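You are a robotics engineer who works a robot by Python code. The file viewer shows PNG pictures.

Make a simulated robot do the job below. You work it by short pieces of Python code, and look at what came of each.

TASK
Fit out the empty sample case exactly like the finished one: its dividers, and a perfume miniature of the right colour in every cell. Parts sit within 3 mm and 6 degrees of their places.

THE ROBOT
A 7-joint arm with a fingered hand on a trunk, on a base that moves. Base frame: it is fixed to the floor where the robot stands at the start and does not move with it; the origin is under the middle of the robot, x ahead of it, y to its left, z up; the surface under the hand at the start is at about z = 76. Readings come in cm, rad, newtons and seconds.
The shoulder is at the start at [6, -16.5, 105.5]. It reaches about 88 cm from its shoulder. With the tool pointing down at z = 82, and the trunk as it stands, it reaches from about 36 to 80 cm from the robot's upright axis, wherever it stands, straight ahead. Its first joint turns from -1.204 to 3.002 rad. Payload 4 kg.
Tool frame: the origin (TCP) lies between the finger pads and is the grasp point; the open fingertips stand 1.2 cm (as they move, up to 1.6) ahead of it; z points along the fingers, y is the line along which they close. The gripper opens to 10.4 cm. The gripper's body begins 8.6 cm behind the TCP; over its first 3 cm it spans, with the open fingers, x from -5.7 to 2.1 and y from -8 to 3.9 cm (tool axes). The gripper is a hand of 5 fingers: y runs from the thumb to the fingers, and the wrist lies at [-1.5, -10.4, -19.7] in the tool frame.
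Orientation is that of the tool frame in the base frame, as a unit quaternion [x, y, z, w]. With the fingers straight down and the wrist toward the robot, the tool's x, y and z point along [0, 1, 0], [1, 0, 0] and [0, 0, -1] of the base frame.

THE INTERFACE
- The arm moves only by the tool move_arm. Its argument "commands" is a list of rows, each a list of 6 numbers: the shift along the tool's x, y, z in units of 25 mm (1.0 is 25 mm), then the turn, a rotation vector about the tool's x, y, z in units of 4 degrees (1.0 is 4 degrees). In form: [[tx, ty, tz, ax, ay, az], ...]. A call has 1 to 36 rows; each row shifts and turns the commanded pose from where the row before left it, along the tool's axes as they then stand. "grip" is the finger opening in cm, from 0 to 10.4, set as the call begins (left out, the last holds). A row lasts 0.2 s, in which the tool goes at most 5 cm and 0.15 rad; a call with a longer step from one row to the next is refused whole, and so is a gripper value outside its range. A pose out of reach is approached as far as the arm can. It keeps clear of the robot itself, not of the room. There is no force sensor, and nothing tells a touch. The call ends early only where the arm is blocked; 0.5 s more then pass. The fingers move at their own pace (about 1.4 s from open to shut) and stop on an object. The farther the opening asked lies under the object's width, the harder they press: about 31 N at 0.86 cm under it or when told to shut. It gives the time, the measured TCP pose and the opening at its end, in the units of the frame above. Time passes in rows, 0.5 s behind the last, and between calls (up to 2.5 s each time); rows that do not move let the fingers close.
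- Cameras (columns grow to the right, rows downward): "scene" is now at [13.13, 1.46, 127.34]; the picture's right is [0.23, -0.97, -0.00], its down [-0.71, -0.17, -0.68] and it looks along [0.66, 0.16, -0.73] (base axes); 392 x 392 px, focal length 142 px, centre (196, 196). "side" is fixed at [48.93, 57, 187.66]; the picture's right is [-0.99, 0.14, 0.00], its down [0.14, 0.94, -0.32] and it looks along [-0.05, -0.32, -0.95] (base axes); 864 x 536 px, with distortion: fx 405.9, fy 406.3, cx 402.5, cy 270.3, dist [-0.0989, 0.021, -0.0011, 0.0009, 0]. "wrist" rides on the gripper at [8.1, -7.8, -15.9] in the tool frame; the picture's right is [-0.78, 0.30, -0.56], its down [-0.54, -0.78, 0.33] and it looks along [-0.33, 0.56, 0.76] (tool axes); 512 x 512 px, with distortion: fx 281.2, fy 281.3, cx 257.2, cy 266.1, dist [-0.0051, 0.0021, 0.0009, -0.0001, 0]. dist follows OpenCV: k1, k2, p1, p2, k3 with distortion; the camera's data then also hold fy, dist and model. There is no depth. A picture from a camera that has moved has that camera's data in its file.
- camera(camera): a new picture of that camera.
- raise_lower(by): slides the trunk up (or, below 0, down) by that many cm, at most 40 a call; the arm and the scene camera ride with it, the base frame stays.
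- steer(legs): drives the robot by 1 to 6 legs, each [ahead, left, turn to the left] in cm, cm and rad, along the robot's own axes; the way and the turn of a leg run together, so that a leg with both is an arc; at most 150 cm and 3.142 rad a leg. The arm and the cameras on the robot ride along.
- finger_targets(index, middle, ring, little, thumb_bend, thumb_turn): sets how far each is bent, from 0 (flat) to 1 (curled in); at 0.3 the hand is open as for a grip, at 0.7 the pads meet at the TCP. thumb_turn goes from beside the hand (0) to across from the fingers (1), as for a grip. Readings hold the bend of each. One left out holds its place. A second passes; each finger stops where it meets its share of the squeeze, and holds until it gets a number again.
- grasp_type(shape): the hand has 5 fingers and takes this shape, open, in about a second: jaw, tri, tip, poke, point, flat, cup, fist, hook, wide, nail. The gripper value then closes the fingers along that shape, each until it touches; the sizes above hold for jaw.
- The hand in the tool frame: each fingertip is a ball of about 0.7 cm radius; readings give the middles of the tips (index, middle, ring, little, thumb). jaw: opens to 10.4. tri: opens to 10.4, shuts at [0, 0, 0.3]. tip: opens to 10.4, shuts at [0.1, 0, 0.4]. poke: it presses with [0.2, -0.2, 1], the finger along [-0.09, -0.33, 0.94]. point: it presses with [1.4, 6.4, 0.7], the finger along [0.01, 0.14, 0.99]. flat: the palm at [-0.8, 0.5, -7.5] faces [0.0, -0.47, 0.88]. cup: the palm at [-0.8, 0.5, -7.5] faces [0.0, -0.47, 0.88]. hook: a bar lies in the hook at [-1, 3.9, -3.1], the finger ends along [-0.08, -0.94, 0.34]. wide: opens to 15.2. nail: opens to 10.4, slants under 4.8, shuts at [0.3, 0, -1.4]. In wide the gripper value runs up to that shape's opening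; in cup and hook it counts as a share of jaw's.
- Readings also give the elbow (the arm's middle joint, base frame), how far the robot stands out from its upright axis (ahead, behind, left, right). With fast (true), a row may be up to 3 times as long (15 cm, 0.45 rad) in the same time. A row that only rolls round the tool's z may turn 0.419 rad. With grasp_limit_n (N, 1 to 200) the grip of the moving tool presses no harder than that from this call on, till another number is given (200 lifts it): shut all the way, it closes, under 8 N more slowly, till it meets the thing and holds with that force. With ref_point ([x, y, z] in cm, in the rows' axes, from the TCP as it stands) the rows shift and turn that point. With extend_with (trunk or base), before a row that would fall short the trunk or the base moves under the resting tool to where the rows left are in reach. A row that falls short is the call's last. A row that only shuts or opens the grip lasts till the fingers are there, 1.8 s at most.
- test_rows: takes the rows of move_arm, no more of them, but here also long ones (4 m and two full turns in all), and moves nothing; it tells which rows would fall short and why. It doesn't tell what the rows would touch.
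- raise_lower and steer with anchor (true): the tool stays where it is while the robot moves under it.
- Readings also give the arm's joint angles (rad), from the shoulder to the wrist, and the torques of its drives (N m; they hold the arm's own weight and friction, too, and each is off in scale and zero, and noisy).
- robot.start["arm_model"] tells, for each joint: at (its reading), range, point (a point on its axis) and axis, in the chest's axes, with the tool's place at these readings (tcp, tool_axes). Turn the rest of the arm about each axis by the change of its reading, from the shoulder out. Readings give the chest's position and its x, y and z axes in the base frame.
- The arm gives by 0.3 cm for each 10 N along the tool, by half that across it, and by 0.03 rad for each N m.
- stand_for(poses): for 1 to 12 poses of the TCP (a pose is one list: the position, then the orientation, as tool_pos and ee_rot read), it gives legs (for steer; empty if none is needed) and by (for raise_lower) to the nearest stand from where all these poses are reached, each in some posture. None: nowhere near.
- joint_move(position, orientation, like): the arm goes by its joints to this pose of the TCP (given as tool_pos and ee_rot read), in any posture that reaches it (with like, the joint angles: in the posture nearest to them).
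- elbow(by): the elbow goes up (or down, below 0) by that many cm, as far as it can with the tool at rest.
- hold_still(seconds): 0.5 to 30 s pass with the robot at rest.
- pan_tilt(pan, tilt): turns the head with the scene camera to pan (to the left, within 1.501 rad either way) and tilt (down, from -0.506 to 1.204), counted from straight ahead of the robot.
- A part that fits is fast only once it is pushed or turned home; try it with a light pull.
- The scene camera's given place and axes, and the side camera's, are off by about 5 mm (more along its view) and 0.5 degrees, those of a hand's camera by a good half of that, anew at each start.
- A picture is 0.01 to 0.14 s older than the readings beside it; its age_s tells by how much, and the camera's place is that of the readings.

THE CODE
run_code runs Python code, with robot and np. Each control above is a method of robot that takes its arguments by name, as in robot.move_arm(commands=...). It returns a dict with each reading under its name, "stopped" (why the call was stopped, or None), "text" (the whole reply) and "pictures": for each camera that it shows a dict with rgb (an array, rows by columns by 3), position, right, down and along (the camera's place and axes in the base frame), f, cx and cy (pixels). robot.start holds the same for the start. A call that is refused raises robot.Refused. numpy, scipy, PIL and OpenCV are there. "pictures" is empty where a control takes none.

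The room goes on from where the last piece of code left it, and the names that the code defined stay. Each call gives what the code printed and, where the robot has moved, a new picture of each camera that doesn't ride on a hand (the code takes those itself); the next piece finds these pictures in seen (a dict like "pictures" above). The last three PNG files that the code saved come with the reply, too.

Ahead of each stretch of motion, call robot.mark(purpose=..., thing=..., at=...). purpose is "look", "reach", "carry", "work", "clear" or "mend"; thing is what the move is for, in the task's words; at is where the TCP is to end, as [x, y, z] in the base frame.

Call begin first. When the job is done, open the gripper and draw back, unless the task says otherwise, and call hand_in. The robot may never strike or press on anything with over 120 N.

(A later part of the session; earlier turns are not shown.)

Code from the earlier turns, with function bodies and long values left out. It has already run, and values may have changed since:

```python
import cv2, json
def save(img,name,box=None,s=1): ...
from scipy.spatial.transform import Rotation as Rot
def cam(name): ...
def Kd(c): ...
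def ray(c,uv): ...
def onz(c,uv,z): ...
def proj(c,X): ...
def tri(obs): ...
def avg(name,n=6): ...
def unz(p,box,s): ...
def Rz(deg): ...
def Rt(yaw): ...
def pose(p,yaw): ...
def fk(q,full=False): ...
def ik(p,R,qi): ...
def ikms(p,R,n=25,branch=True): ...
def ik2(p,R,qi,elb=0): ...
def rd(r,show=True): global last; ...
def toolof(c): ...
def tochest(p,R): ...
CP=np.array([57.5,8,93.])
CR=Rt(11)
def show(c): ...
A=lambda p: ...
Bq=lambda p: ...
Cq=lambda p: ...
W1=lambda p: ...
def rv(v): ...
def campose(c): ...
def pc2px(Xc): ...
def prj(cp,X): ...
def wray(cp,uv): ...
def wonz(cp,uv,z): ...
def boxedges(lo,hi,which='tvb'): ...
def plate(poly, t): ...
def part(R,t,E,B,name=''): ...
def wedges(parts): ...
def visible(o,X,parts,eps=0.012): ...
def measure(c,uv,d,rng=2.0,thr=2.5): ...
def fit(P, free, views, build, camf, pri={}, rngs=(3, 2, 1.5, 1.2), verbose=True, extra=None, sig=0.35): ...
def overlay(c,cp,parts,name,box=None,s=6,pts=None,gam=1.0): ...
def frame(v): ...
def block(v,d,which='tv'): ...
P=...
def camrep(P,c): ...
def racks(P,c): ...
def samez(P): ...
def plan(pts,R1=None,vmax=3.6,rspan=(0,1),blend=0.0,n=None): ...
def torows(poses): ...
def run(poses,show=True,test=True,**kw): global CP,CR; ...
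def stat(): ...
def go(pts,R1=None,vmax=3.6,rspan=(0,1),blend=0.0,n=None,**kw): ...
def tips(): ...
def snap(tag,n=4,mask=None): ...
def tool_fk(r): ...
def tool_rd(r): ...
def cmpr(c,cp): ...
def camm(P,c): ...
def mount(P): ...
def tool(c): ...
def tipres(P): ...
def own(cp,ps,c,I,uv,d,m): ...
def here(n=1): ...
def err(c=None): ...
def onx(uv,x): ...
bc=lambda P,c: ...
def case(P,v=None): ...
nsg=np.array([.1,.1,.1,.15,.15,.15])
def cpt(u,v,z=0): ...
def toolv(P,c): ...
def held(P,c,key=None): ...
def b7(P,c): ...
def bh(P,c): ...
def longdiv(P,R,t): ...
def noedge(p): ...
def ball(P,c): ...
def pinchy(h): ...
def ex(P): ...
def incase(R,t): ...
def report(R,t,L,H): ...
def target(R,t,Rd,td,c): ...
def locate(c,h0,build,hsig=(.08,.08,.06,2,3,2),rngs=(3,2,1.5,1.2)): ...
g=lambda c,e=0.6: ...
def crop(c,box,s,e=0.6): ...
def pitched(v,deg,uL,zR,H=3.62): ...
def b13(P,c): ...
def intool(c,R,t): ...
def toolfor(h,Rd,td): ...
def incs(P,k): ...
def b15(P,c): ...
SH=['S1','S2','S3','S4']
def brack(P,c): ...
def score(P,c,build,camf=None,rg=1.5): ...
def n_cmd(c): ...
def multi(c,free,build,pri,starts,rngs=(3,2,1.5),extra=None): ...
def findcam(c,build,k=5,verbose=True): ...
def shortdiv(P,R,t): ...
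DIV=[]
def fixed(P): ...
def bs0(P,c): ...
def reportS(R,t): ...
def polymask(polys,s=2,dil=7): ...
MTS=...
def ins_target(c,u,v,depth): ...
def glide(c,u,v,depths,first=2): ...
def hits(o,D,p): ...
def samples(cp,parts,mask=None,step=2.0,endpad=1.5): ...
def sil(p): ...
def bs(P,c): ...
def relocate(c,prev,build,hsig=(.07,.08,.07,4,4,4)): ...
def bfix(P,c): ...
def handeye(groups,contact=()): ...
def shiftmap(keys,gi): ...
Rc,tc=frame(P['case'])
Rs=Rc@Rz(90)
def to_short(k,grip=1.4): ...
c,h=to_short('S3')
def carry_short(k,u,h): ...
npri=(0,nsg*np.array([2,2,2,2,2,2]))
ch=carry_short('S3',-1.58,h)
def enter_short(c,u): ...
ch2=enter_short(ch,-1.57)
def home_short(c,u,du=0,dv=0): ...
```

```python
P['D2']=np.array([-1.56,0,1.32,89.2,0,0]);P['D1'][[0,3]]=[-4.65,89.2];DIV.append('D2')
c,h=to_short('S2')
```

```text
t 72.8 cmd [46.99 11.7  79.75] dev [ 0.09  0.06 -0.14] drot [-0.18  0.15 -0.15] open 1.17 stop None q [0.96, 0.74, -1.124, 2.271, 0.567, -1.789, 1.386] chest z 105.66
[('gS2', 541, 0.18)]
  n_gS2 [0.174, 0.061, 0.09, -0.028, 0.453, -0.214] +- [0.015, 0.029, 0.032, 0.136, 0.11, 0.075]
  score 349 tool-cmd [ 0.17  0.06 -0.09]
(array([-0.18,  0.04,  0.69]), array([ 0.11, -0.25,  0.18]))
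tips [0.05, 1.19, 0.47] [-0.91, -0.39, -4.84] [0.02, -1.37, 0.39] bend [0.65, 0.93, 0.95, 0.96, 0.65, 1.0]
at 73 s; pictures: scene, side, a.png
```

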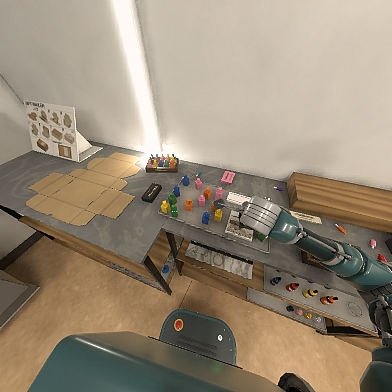

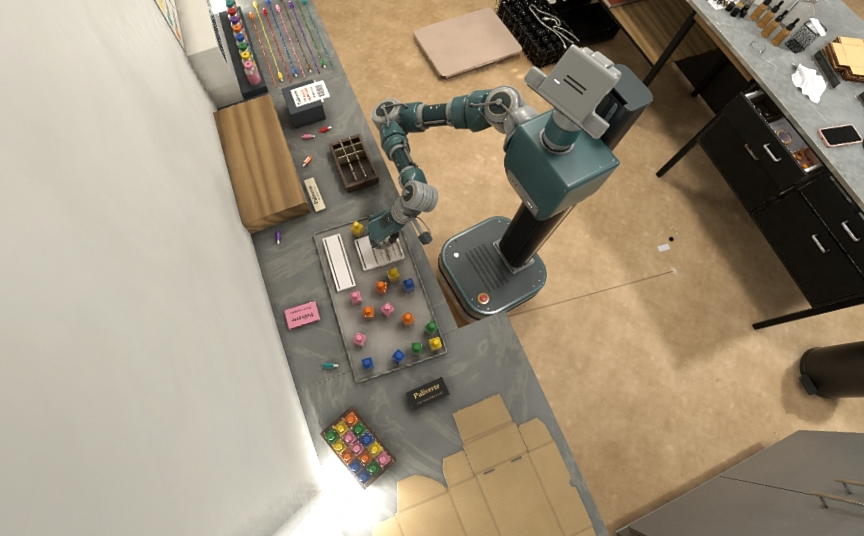

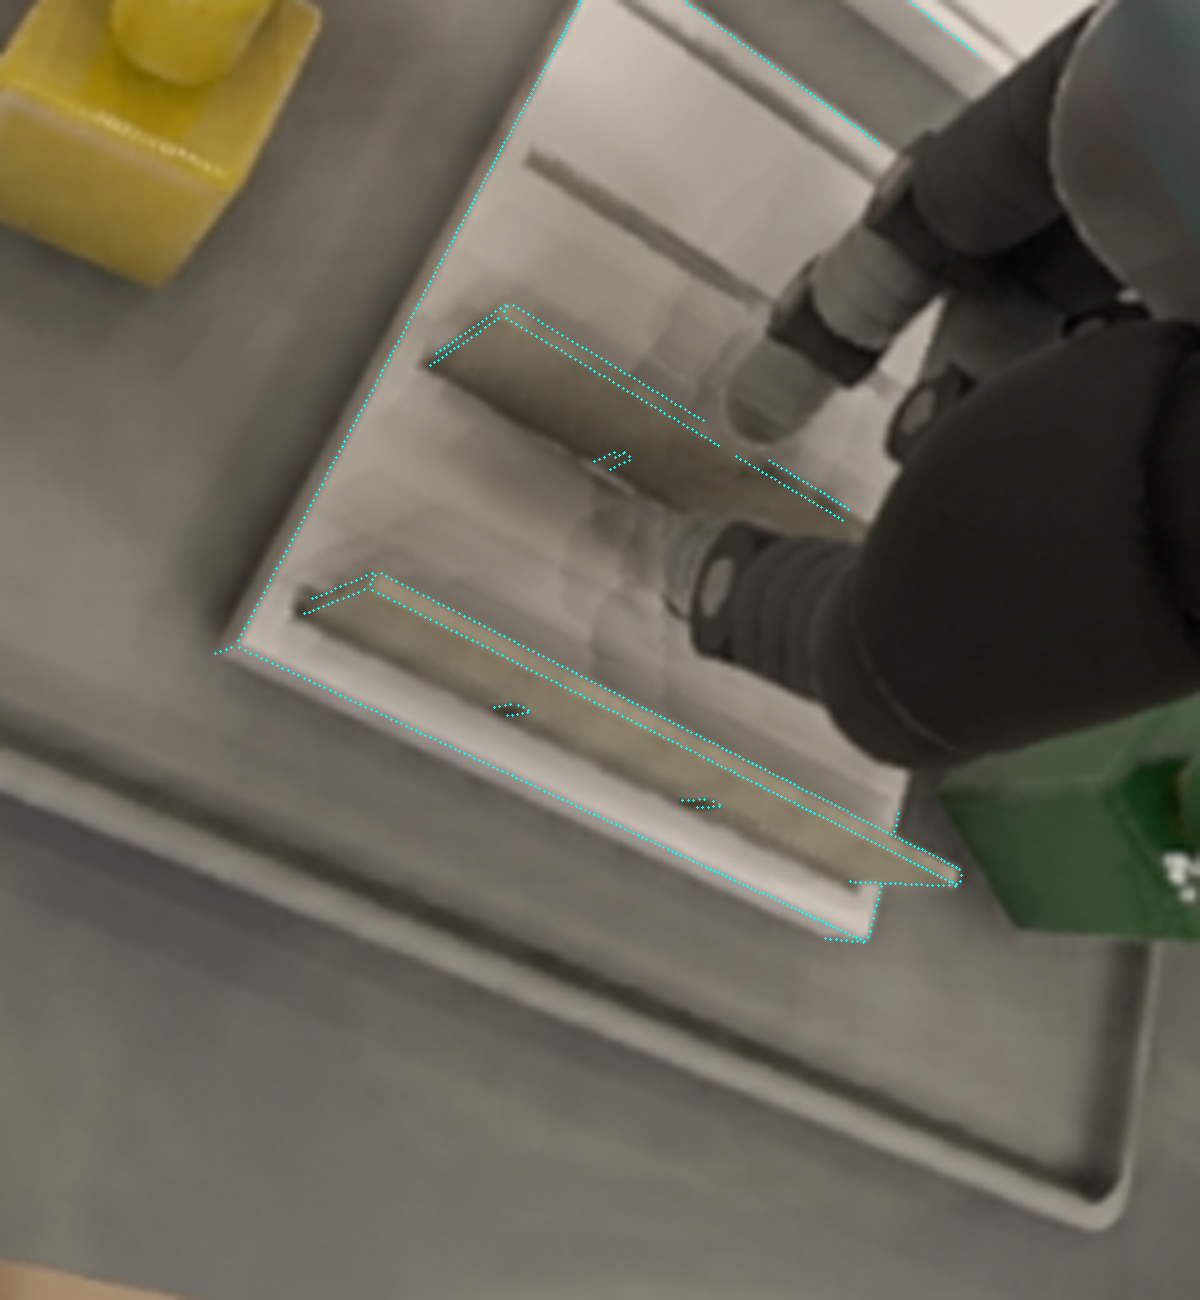

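```python
def carry_short(k,u,h):
    dy=h[0][0]-0.0
    p1=CP+CR@np.array([0,dy if abs(dy)>0.08 else 0,0])
    run([(p1,CR)]*2,grip=0,grasp_limit_n=7,test=False,show=False);tips();SH.remove(k)
    hg=np.array([0.1,h[0][1]+0.08,h[0][2],6.0,5.5,-1])
    pn,Rn=toolfor(hg,Rs,cpt(u,0.05,1.32+3.62+0.65))
    robot.mark(purpose='carry',thing='short divider',at=list(cpt(u,0,0.85)))
    top=87.2
    go([np.r_[CP[:2],top],np.r_[pn[:2]+(CP[:2]-pn[:2])/np.linalg.norm(CP[:2]-pn[:2])*6,top],pn],Rn,vmax=3.6,blend=[3.0,4],rspan=(0.15,0.95))
    c=snap('h'+k,mask=MTS);t=c['tag'];P['h_'+t]=hg.copy();findcam(c,bs0)
    hs=np.array([.1,.1,.08,6,5,5])
    multi(c,['h_'+t],bs,{'h_'+t:(hg,hs)},[{'h_'+t:hg+[0,0,0,a,b,p]} for a,b,p in((0,0,0),(5,0,0),(-5,0,0),(0,4,0),(0,-4,0),(0,0,4),(0,0,-4))],rngs=(4,3,2,1.5))
    fit(P,['n_'+t,'h_'+t],[c],bs,camm,pri={'n_'+t:npri,'h_'+t:(hg,hs)},rngs=(1.5,1.2));reportS(*held(P,c))
    overlay(c,camm(P,c),bs(P,c),'a.png',(150,240,310,400),8,gam=0.8)
    return c
ch=carry_short('S2',1.54,h)
```

```text
tips [0.17, 0.65, 0.49] [-0.91, -0.39, -4.84] [0.01, -0.83, 0.34] bend [0.67, 0.93, 0.95, 0.96, 0.7, 1.0]
t 78.0 cmd [ 52.78 -17.02  84.35] dev [ 0.08 -0.08 -0.11] drot [ 0.26 -0.03  0.07] open 0.0 stop None q [0.836, 1.557, -0.899, 1.649, 2.281, -1.306, -1.384] chest z 105.66
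[('hS2', 1431, 0.27)]
  n_hS2 [0.012, 0.191, 0.05, 0.02, -0.049, -0.505] +- [0.023, 0.023, 0.017, 0.105, 0.108, 0.058]
  score 825 tool-cmd [-0.01 -0.01 -0.07]
[('hS2', 1504, 0.27)]
  n_hS2 [0.002, 0.21, 0.058, -0.057, -0.07, -0.565] +- [0.026, 0.026, 0.019, 0.117, 0.121, 0.061]
  h_hS2 [0.026, 0.147, 0.653, 6.255, 3.648, -1.45] +- [0.039, 0.025, 0.072, 0.502, 0.327, 0.883]
notch mouths [1.6  1.66 1.87] [ 1.6  -1.44  1.85] top mid [1.46 0.09 5.48] rot [ 0.26 -2.08  0.01]
at 78 s; pictures: scene, side, a.png
```

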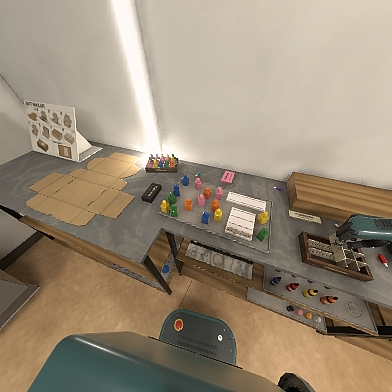

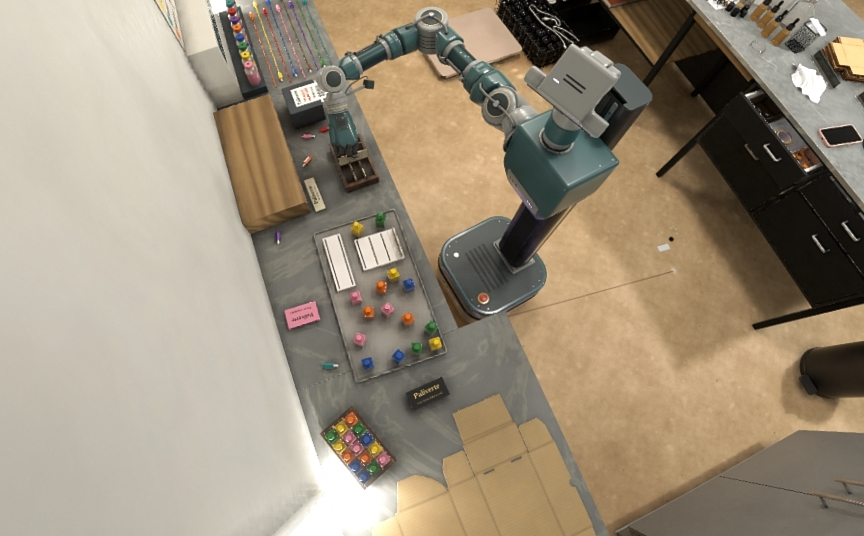

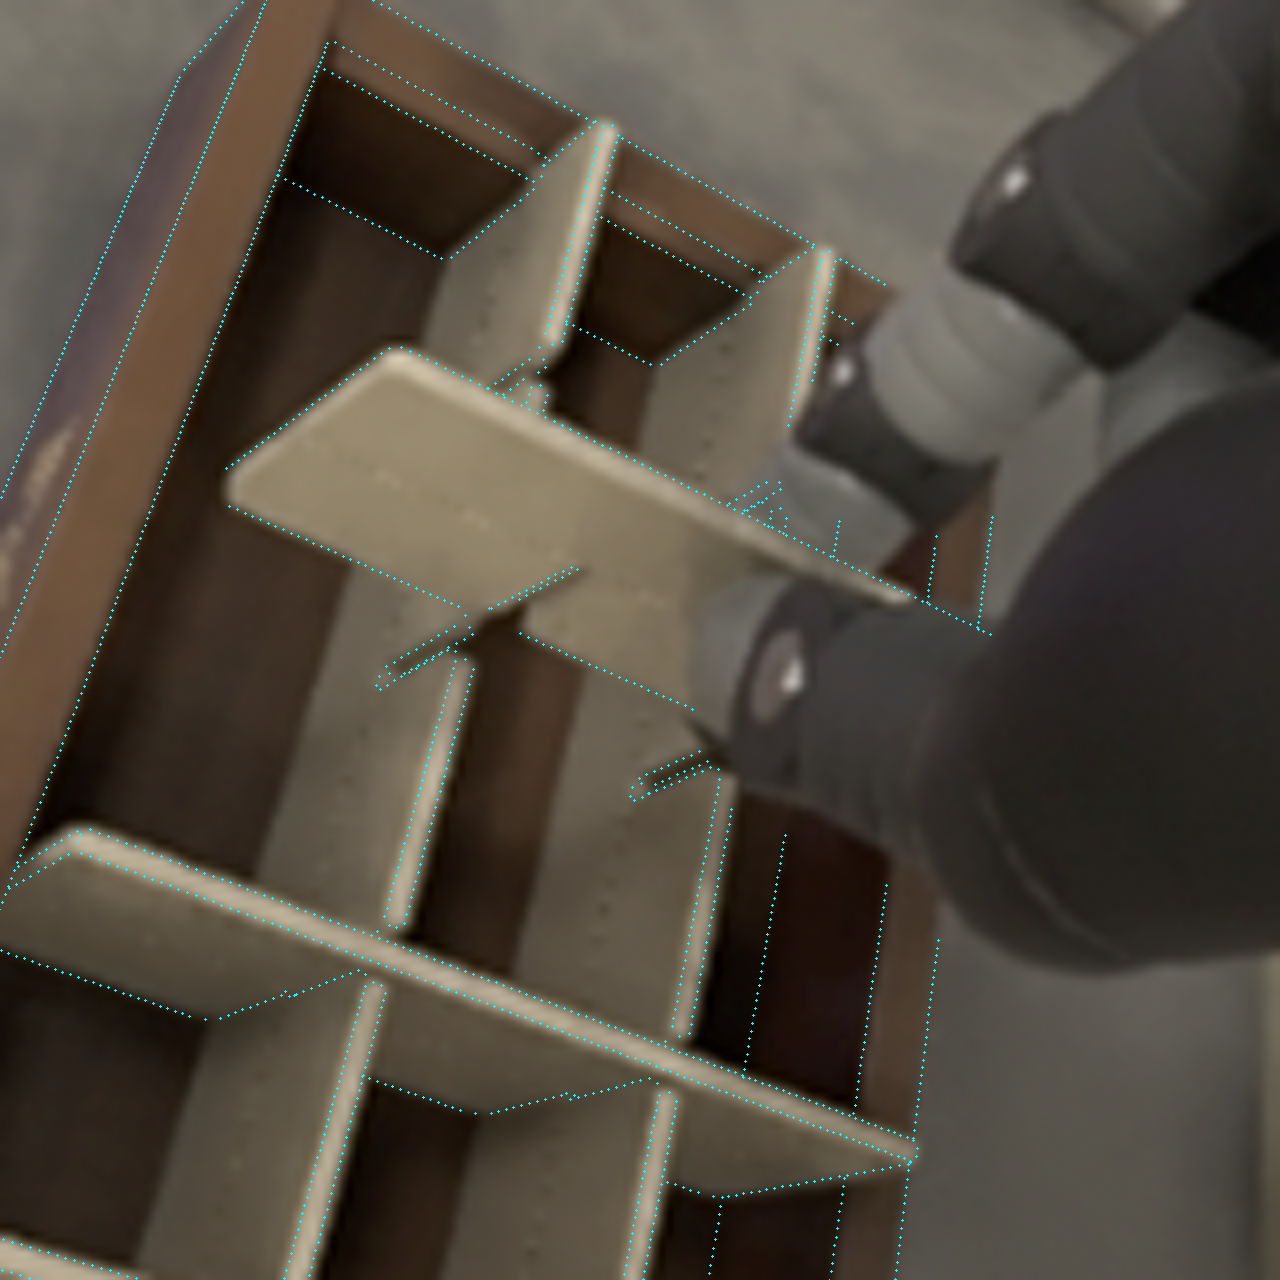

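```python
ch2=enter_short(ch,1.54)
R,t=incase(*held(P,ch2));yw=np.degrees(Rot.from_matrix(R@Rz(-90)).as_rotvec())
umid=(t+R@[0,0,-1.8])[0];print(umid,yw)
if abs(umid-1.54)<0.1 and abs(yw[2]+0.5)<2.5 and abs(yw[1])<2.5 and t[2]<3.9:
    ch3=home_short(ch2,1.54,1.54-umid,0)
```

```text
t 79.4 cmd [ 52.8  -16.96  82.53] dev [ 0.06  0.05 -0.15] drot [-0.15  0.09  0.05] open 0.0 stop None q [0.815, 1.548, -0.913, 1.667, 2.232, -1.265, -1.377] chest z 105.66
[('hS2b', 1537, 0.25)]
  n_hS2b [-0.149, 0.08, -0.107, 0.401, -0.2, -0.575] +- [0.022, 0.022, 0.016, 0.108, 0.112, 0.055]
  h_hS2b [0.012, 0.179, 0.643, 5.118, 3.642, -1.93] +- [0.035, 0.023, 0.062, 0.606, 0.32, 1.048]
  tool-cmd [ 0.01  0.01 -0.08]
notch mouths [1.58 1.69 0.02] [ 1.52 -1.41 -0.01] top mid [1.55 0.1  3.63] rot [ 0.59 -0.08 -1.08]
1.5511407118433265 [ 0.59 -0.08 -1.08]
t 81.0 cmd [ 52.8  -16.97  80.1 ] dev [ 0.05  0.02 -0.  ] drot [-0.14 -0.13 -0.07] open 0.0 stop None q [0.778, 1.536, -0.937, 1.653, 2.232, -1.22, -1.422] chest z 105.67
[('hS2bc', 1631, 0.27)]
  n_hS2bc [-0.157, 0.105, -0.077, 0.143, -0.018, -0.702] +- [0.018, 0.018, 0.014, 0.094, 0.099, 0.051]
  h_hS2bc [0.027, 0.175, 0.654, 3.631, 4.103, -0.368] +- [0.035, 0.031, 0.062, 1.272, 0.541, 2.311]
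  tool-cmd [ 0.02 -0.03  0.02]
notch mouths [ 1.6   1.55 -2.33] [ 1.45 -1.55 -2.28] top mid [1.56 0.06 1.32] rot [-0.94  0.52 -2.67]
at 81 s; pictures: scene, side, a.png
```

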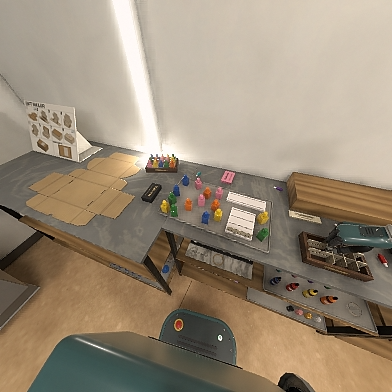

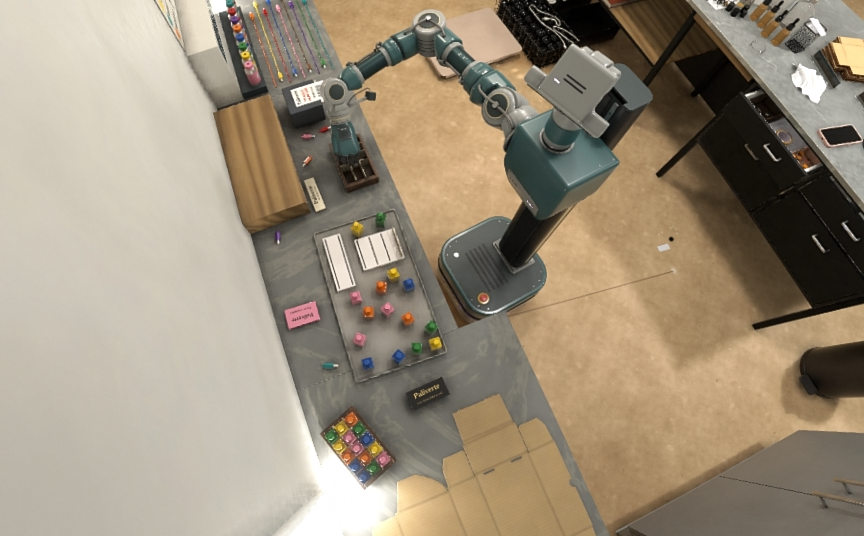

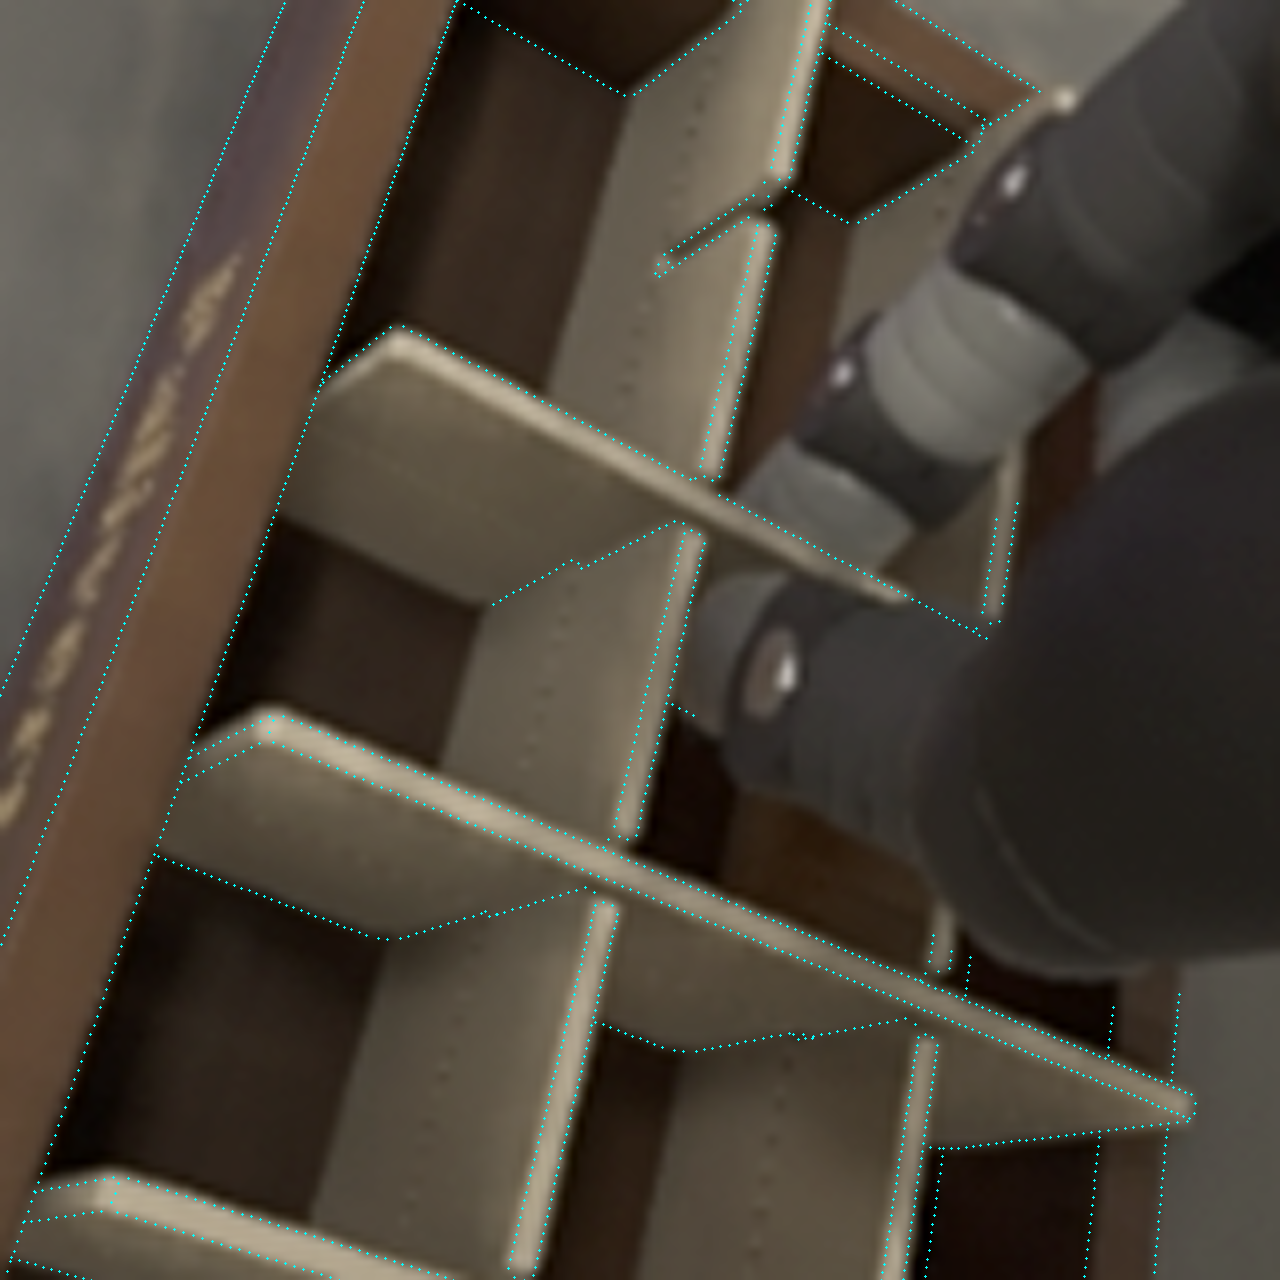

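```python
P['D3']=np.array([1.55,0,1.32,88.8,0,0]);DIV.append('D3')
c,h=to_short('S1')
```

```text
t 87.3 cmd [43.35 11.04 79.75] dev [-0.01 -0.11 -0.05] drot [-0.18  0.15  0.22] open 1.12 stop None q [1.026, 0.766, -1.244, 2.384, 0.588, -1.826, 1.52] chest z 105.81
[('gS1', 324, 0.11)]
  n_gS1 [0.192, 0.118, -0.057, 0.14, 0.111, -0.103] +- [0.018, 0.033, 0.06, 0.138, 0.149, 0.096]
  score 249 tool-cmd [ 0.22 -0.06 -0.1 ]
(array([-0.2 ,  0.18,  0.7 ]), array([ 0.21, -0.05, -0.19]))
tips [0.1, 1.22, 0.44] [-0.82, -0.34, -4.79] [0.06, -1.38, 0.33] bend [0.65, 0.93, 0.95, 0.96, 0.65, 1.0]
at 87 s; pictures: scene, side, a.png
```

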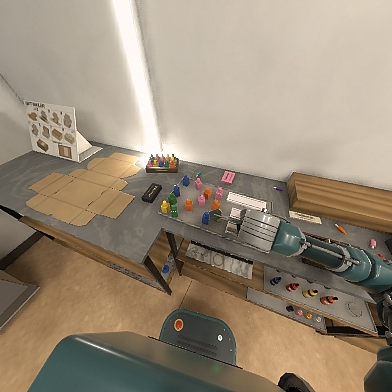

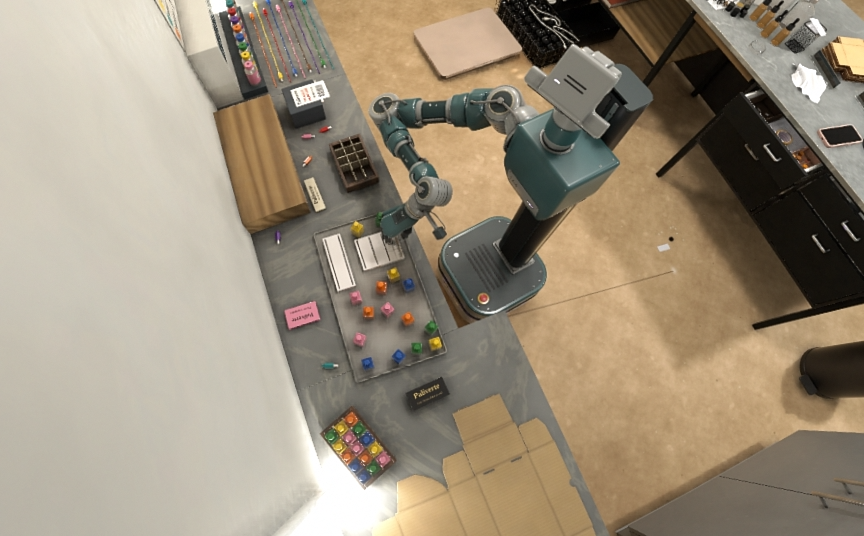

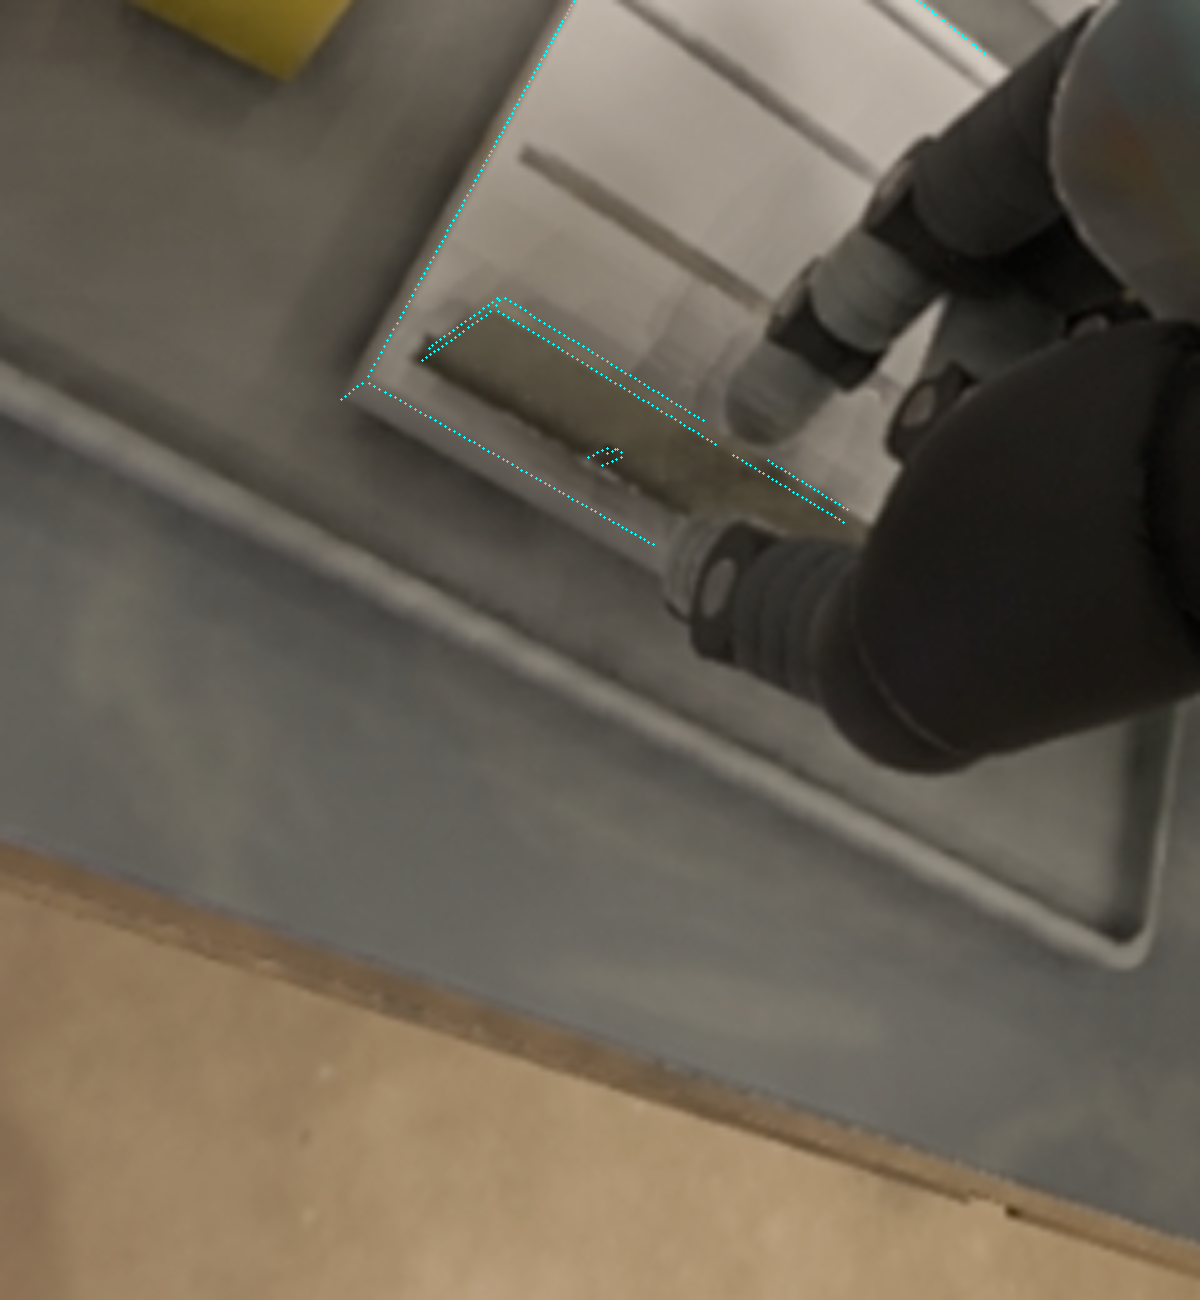

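```python
ch=carry_short('S1',4.64,h)
```

```text
tips [0.22, 0.6, 0.52] [-0.82, -0.34, -4.79] [-0.03, -0.76, 0.32] bend [0.67, 0.93, 0.95, 0.96, 0.7, 1.0]
t 92.4 cmd [ 52.22 -13.98  84.34] dev [ 0.01  0.03 -0.09] drot [0.24 0.2  0.08] open 0.0 stop None q [0.974, 1.529, -1.031, 1.719, 2.248, -1.253, -1.3] chest z 105.78
[('hS1', 1420, 0.25)]
  n_hS1 [-0.003, 0.104, -0.112, 0.166, -0.093, -0.346] +- [0.022, 0.024, 0.016, 0.108, 0.102, 0.057]
  score 863 tool-cmd [-0.03  0.11 -0.04]
[('hS1', 1521, 0.25)]
  n_hS1 [-0.017, 0.114, -0.121, 0.146, -0.154, -0.387] +- [0.024, 0.027, 0.017, 0.12, 0.113, 0.059]
  h_hS1 [-0.131, 0.26, 0.627, 7.422, 5.311, -0.576] +- [0.036, 0.024, 0.072, 0.442, 0.304, 0.821]
notch mouths [4.55 1.6  1.8 ] [ 4.61 -1.5   1.83] top mid [4.54 0.08 5.44] rot [-0.54 -0.63  1.21]
at 92 s; pictures: scene, side, a.png
```

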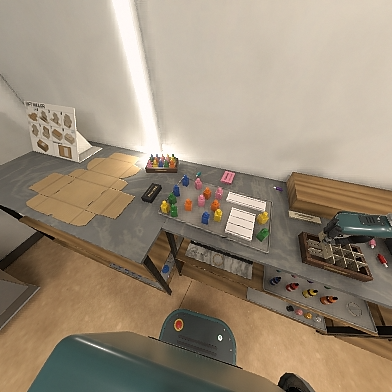

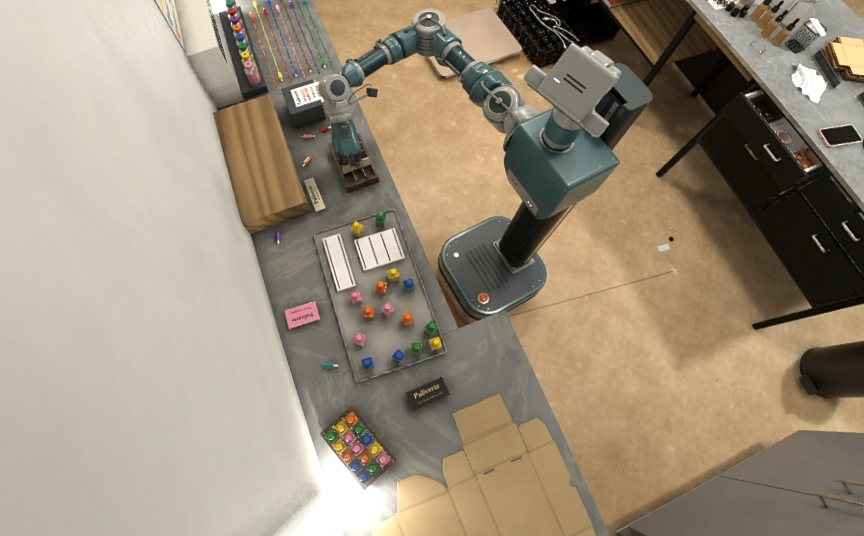

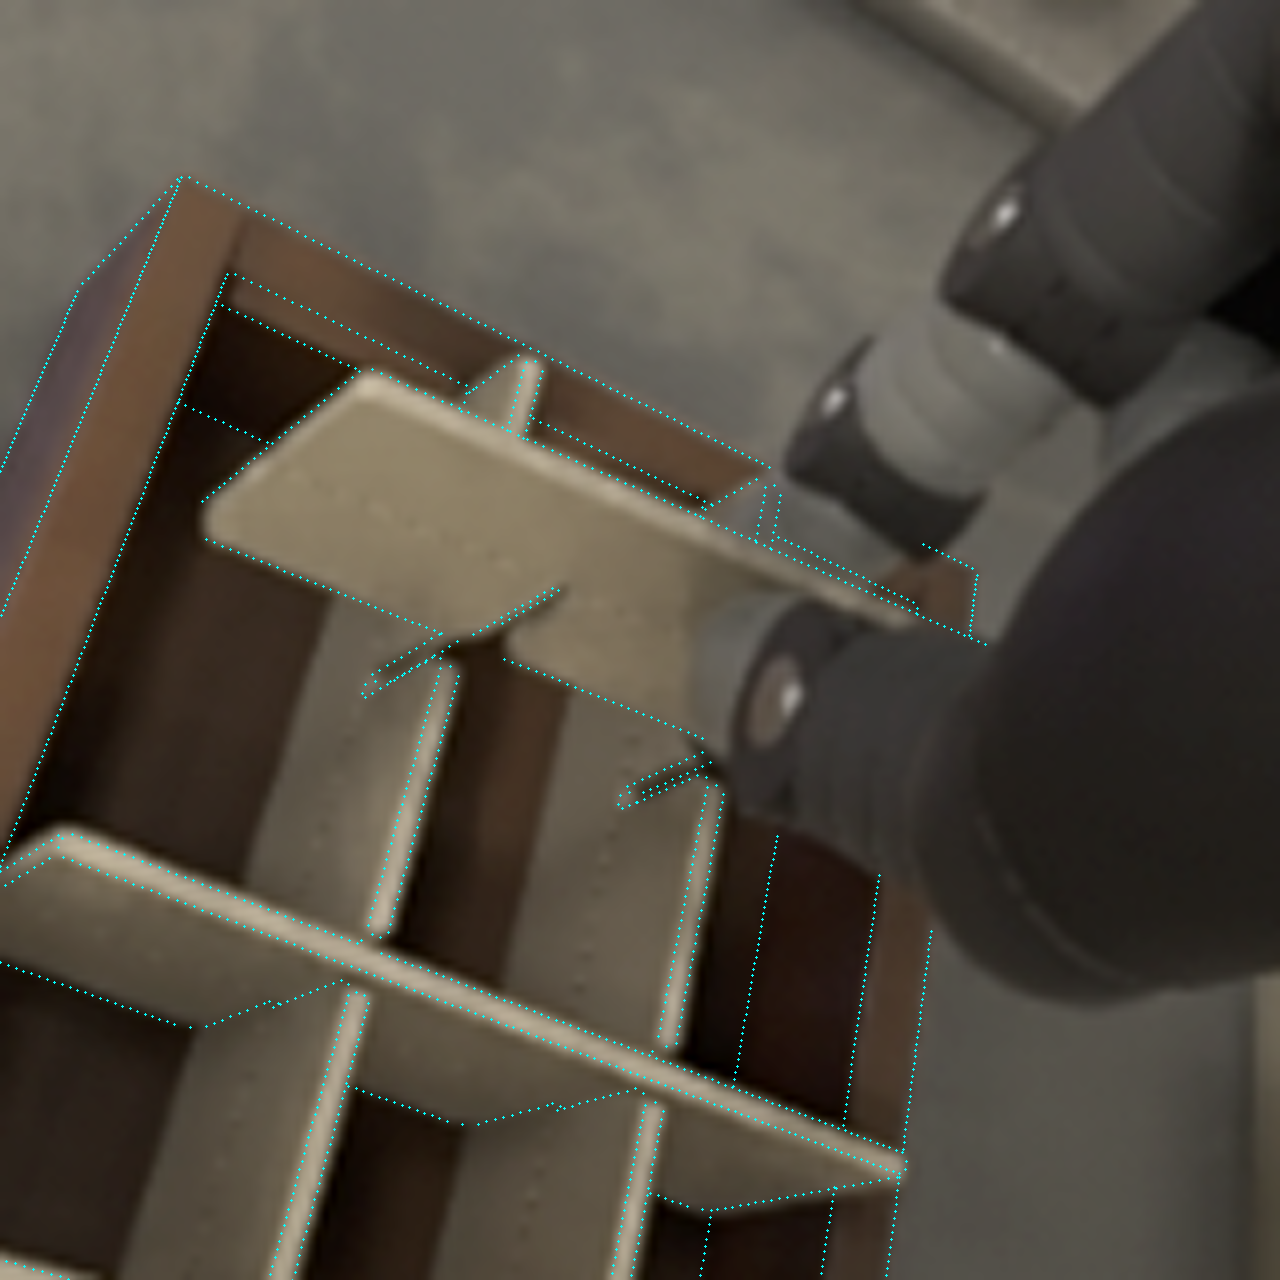

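```python
ch2=enter_short(ch,4.64)
R,t=incase(*held(P,ch2));yw=np.degrees(Rot.from_matrix(R@Rz(-90)).as_rotvec())
umid=(t+R@[0,0,-1.8])[0];print(umid,yw)
if abs(umid-4.64)<0.1 and abs(yw[2]+0.5)<2.5 and abs(yw[1])<2.5 and t[2]<3.9:
    ch3=home_short(ch2,4.64,4.64-umid,0)
```

```text
t 93.8 cmd [ 52.2  -13.89  82.55] dev [ 0.08 -0.03 -0.31] drot [0.26 0.29 0.28] open 0.0 stop None q [0.944, 1.527, -1.051, 1.723, 2.236, -1.21, -1.307] chest z 105.78
[('hS1b', 1356, 0.27)]
  n_hS1b [-0.131, 0.233, -0.197, 0.718, 0.021, -0.454] +- [0.023, 0.035, 0.017, 0.18, 0.119, 0.073]
  h_hS1b [-0.116, 0.286, 0.629, 5.607, 5.786, -0.357] +- [0.033, 0.023, 0.062, 0.564, 0.317, 1.026]
  tool-cmd [ 0.22  0.05 -0.11]
notch mouths [ 4.78  1.68 -0.03] [ 4.69 -1.42 -0.02] top mid [4.75 0.14 3.59] rot [-0.13  0.16 -1.6 ]
4.741261615752919 [-0.13  0.16 -1.6 ]
at 94 s; pictures: scene, side, a.png
```

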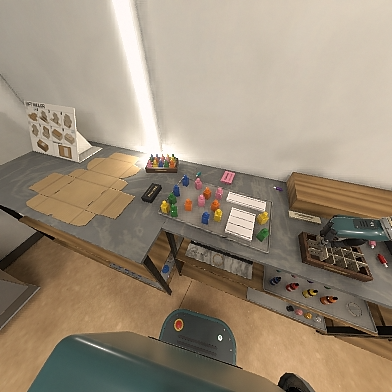

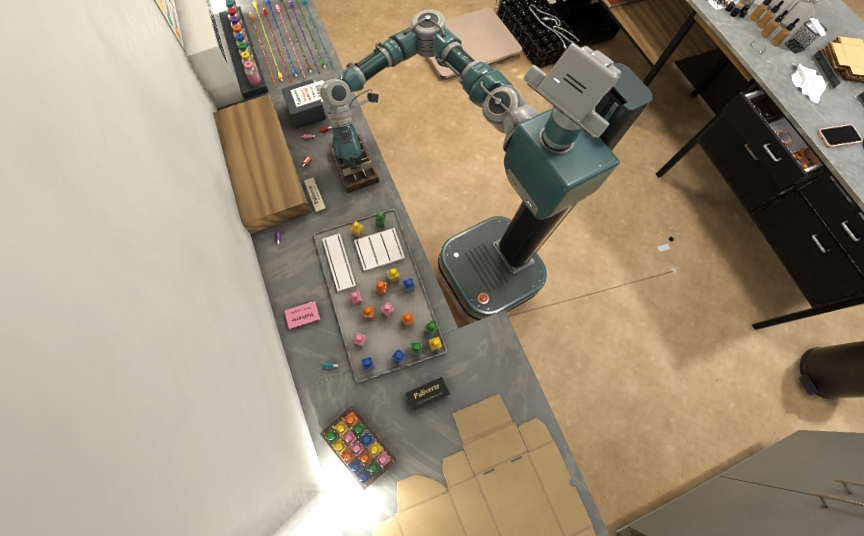

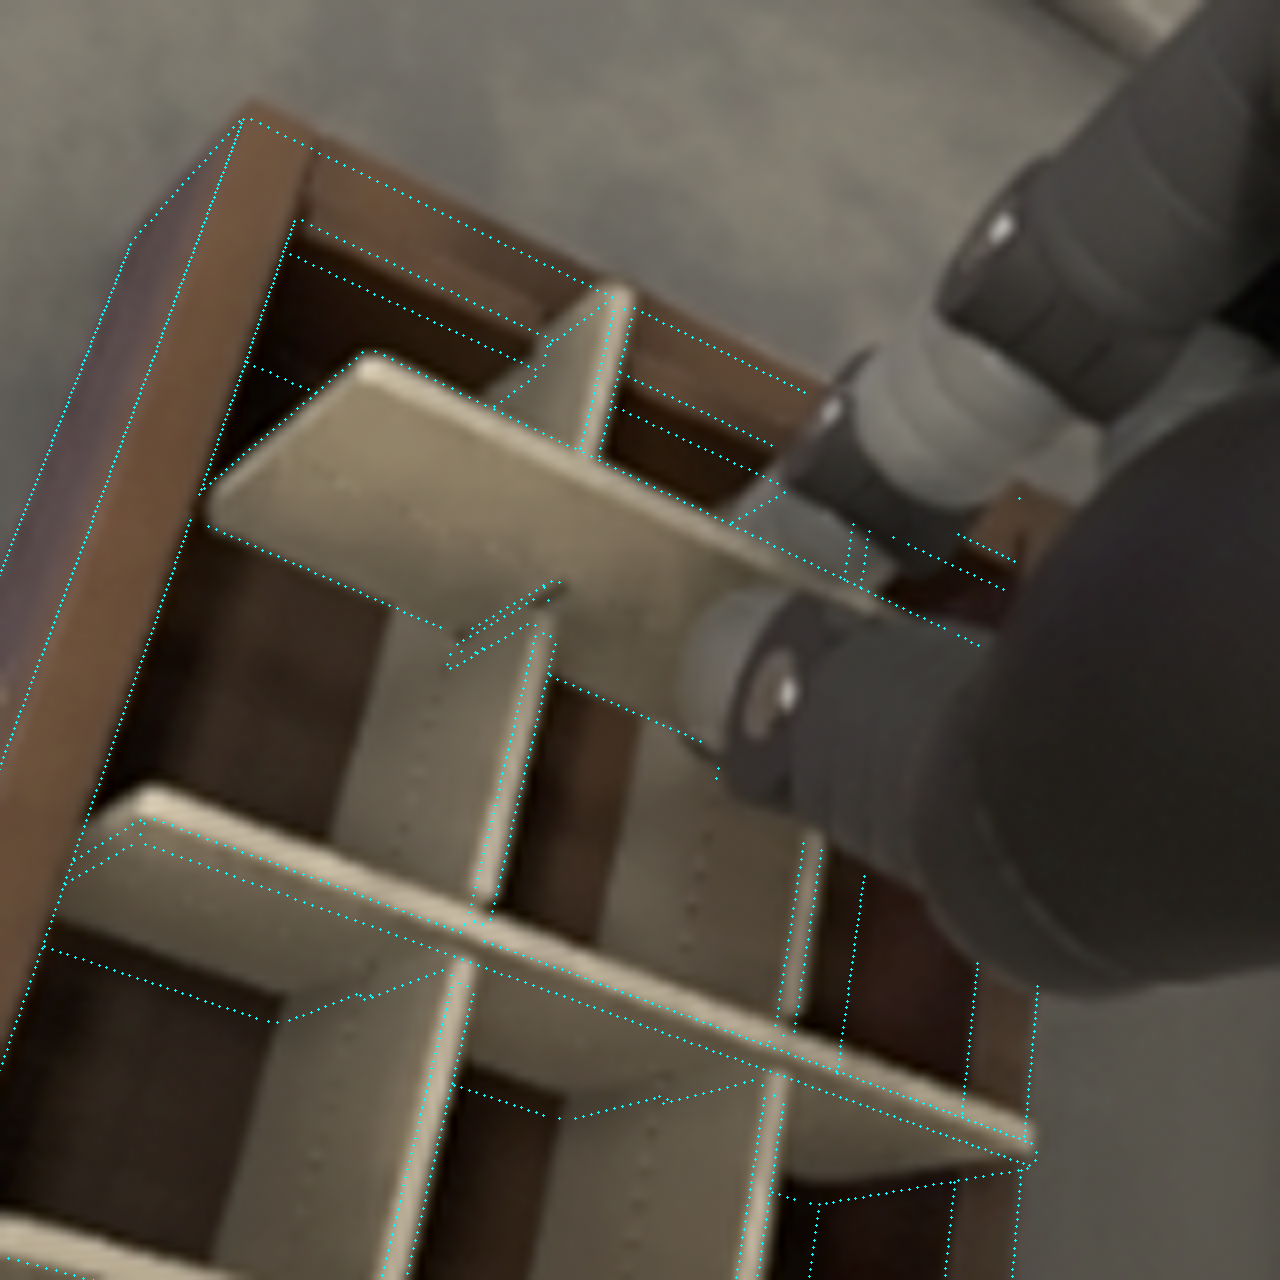

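```python
src6=r'''
def grads(c):
    if 'gx' not in c:
        im=np.sqrt(c['rgb'].astype(np.float32)*128)
        c['gx']=cv2.Sobel(im,cv2.CV_32F,1,0,ksize=3)/8;c['gy']=cv2.Sobel(im,cv2.CV_32F,0,1,ksize=3)/8
    return c['gx'],c['gy']
def gscore(c,uv,n):
    gx,gy=grads(c);sh=uv.shape[:-1];u=uv[...,0].astype(np.float32).reshape(-1,sh[-1]);v=uv[...,1].astype(np.float32).reshape(-1,sh[-1])
    a=cv2.remap(gx,u,v,cv2.INTER_LINEAR);b=cv2.remap(gy,u,v,cv2.INTER_LINEAR)
    n=np.broadcast_to(n,uv.shape).reshape(-1,sh[-1],2)
    g=np.sqrt(((a*n[...,:1]+b*n[...,1:])**2).mean(-1))
    return np.sqrt(np.minimum(g,25)).mean(-1)
def gridcam(c,build,n0,r=0.3,top=4):
    t='n_'+c['tag'];P[t]=np.array(n0,float).copy();cp=camm(P,c);ps=build(P,c)
    I,S,uv,d=samples(cp,ps,c.get('mask'),step=3.0);E=wedges(ps);X=E[I,0]+(E[I,1]-E[I,0])*S[:,None];n=np.c_[-d[:,1],d[:,0]]
    g=np.arange(-r,r+.001,0.05);D=np.array(np.meshgrid(g,g,g)).reshape(3,-1).T
    Xc=((X[None]-cp[0]-D[:,None])@cp[1]).reshape(-1,3)
    sc=gscore(c,pc2px(Xc).reshape(len(D),len(X),2),n)
    out=[]
    for j in np.argsort(-sc):
        if all(np.linalg.norm(D[j]-o)>0.13 for o in out):out.append(D[j])
        if len(out)==top:break
    return [{t:P[t]+np.r_[o,0,0,0]} for o in out]
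def score(P,c,build,camf=None,rg=1.5):
    cp=(camf or camm)(P,c);ps=build(P,c);I,S,uv,d=samples(cp,ps,c.get('mask'))
    return float(gscore(c,uv[None],np.c_[-d[:,1],d[:,0]])[0])*100
def findcam(c,build,verbose=True,n0=None):
    t='n_'+c['tag']
    if n0 is None: n0=n_cmd(c)*0.7
    s=multi(c,[t],build,{t:(0,nsg*2)},gridcam(c,build,n0),rngs=(1.5,1.5))
    fit(P,[t],[c],build,camm,pri={t:(0,nsg*2)},rngs=(1.2,),verbose=False)
    if verbose:print('  cam score',round(s),P[t],'tool-cmd',toolv(P,c)[0]-c['cmd'][0])
def relocate(c,prev,build,hsig=(.07,.08,.07,4,4,4)):
    t=c['tag'];h0=P['h_'+prev['tag']].copy();P['h_'+t]=h0.copy()
    b0=lambda P,c:build(P,c)[:-1]+[noedge(build(P,c)[-1])]
    findcam(c,b0)
    multi(c,['h_'+t],build,{'h_'+t:(h0,np.array(hsig))},[{'h_'+t:h0+[0,0,0,a,b,0]} for a,b in((0,0),(4,0),(-4,0),(0,3),(0,-3))],rngs=(4,3,2,1.5))
    fit(P,['n_'+t,'h_'+t],[c],build,camm,pri={'n_'+t:npri,'h_'+t:(h0,np.array(hsig))},rngs=(1.5,1.2))
'''
exec(src6)
relocate(ch2,ch,bs);reportS(*held(P,ch2))
overlay(ch2,camm(P,ch2),bs(P,ch2),'a.png',(150,240,310,400),8,gam=0.8);
```

```text
cam score 354 [-0.1   0.1  -0.19  0.26 -0.06 -0.54] tool-cmd [-0.04 -0.01 -0.14]
[('hS1b', 1561, 0.28)]
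  n_hS1b [-0.097, 0.102, -0.185, 0.261, -0.065, -0.533] +- [0.022, 0.025, 0.016, 0.127, 0.111, 0.06]
  h_hS1b [-0.118, 0.287, 0.628, 5.588, 5.753, -0.343] +- [0.033, 0.023, 0.062, 0.567, 0.316, 1.035]
notch mouths [ 4.55  1.67 -0.06] [ 4.46 -1.43 -0.05] top mid [4.53 0.13 3.56] rot [-0.13  0.39 -1.66]
at 94 s; pictures: a.png
```

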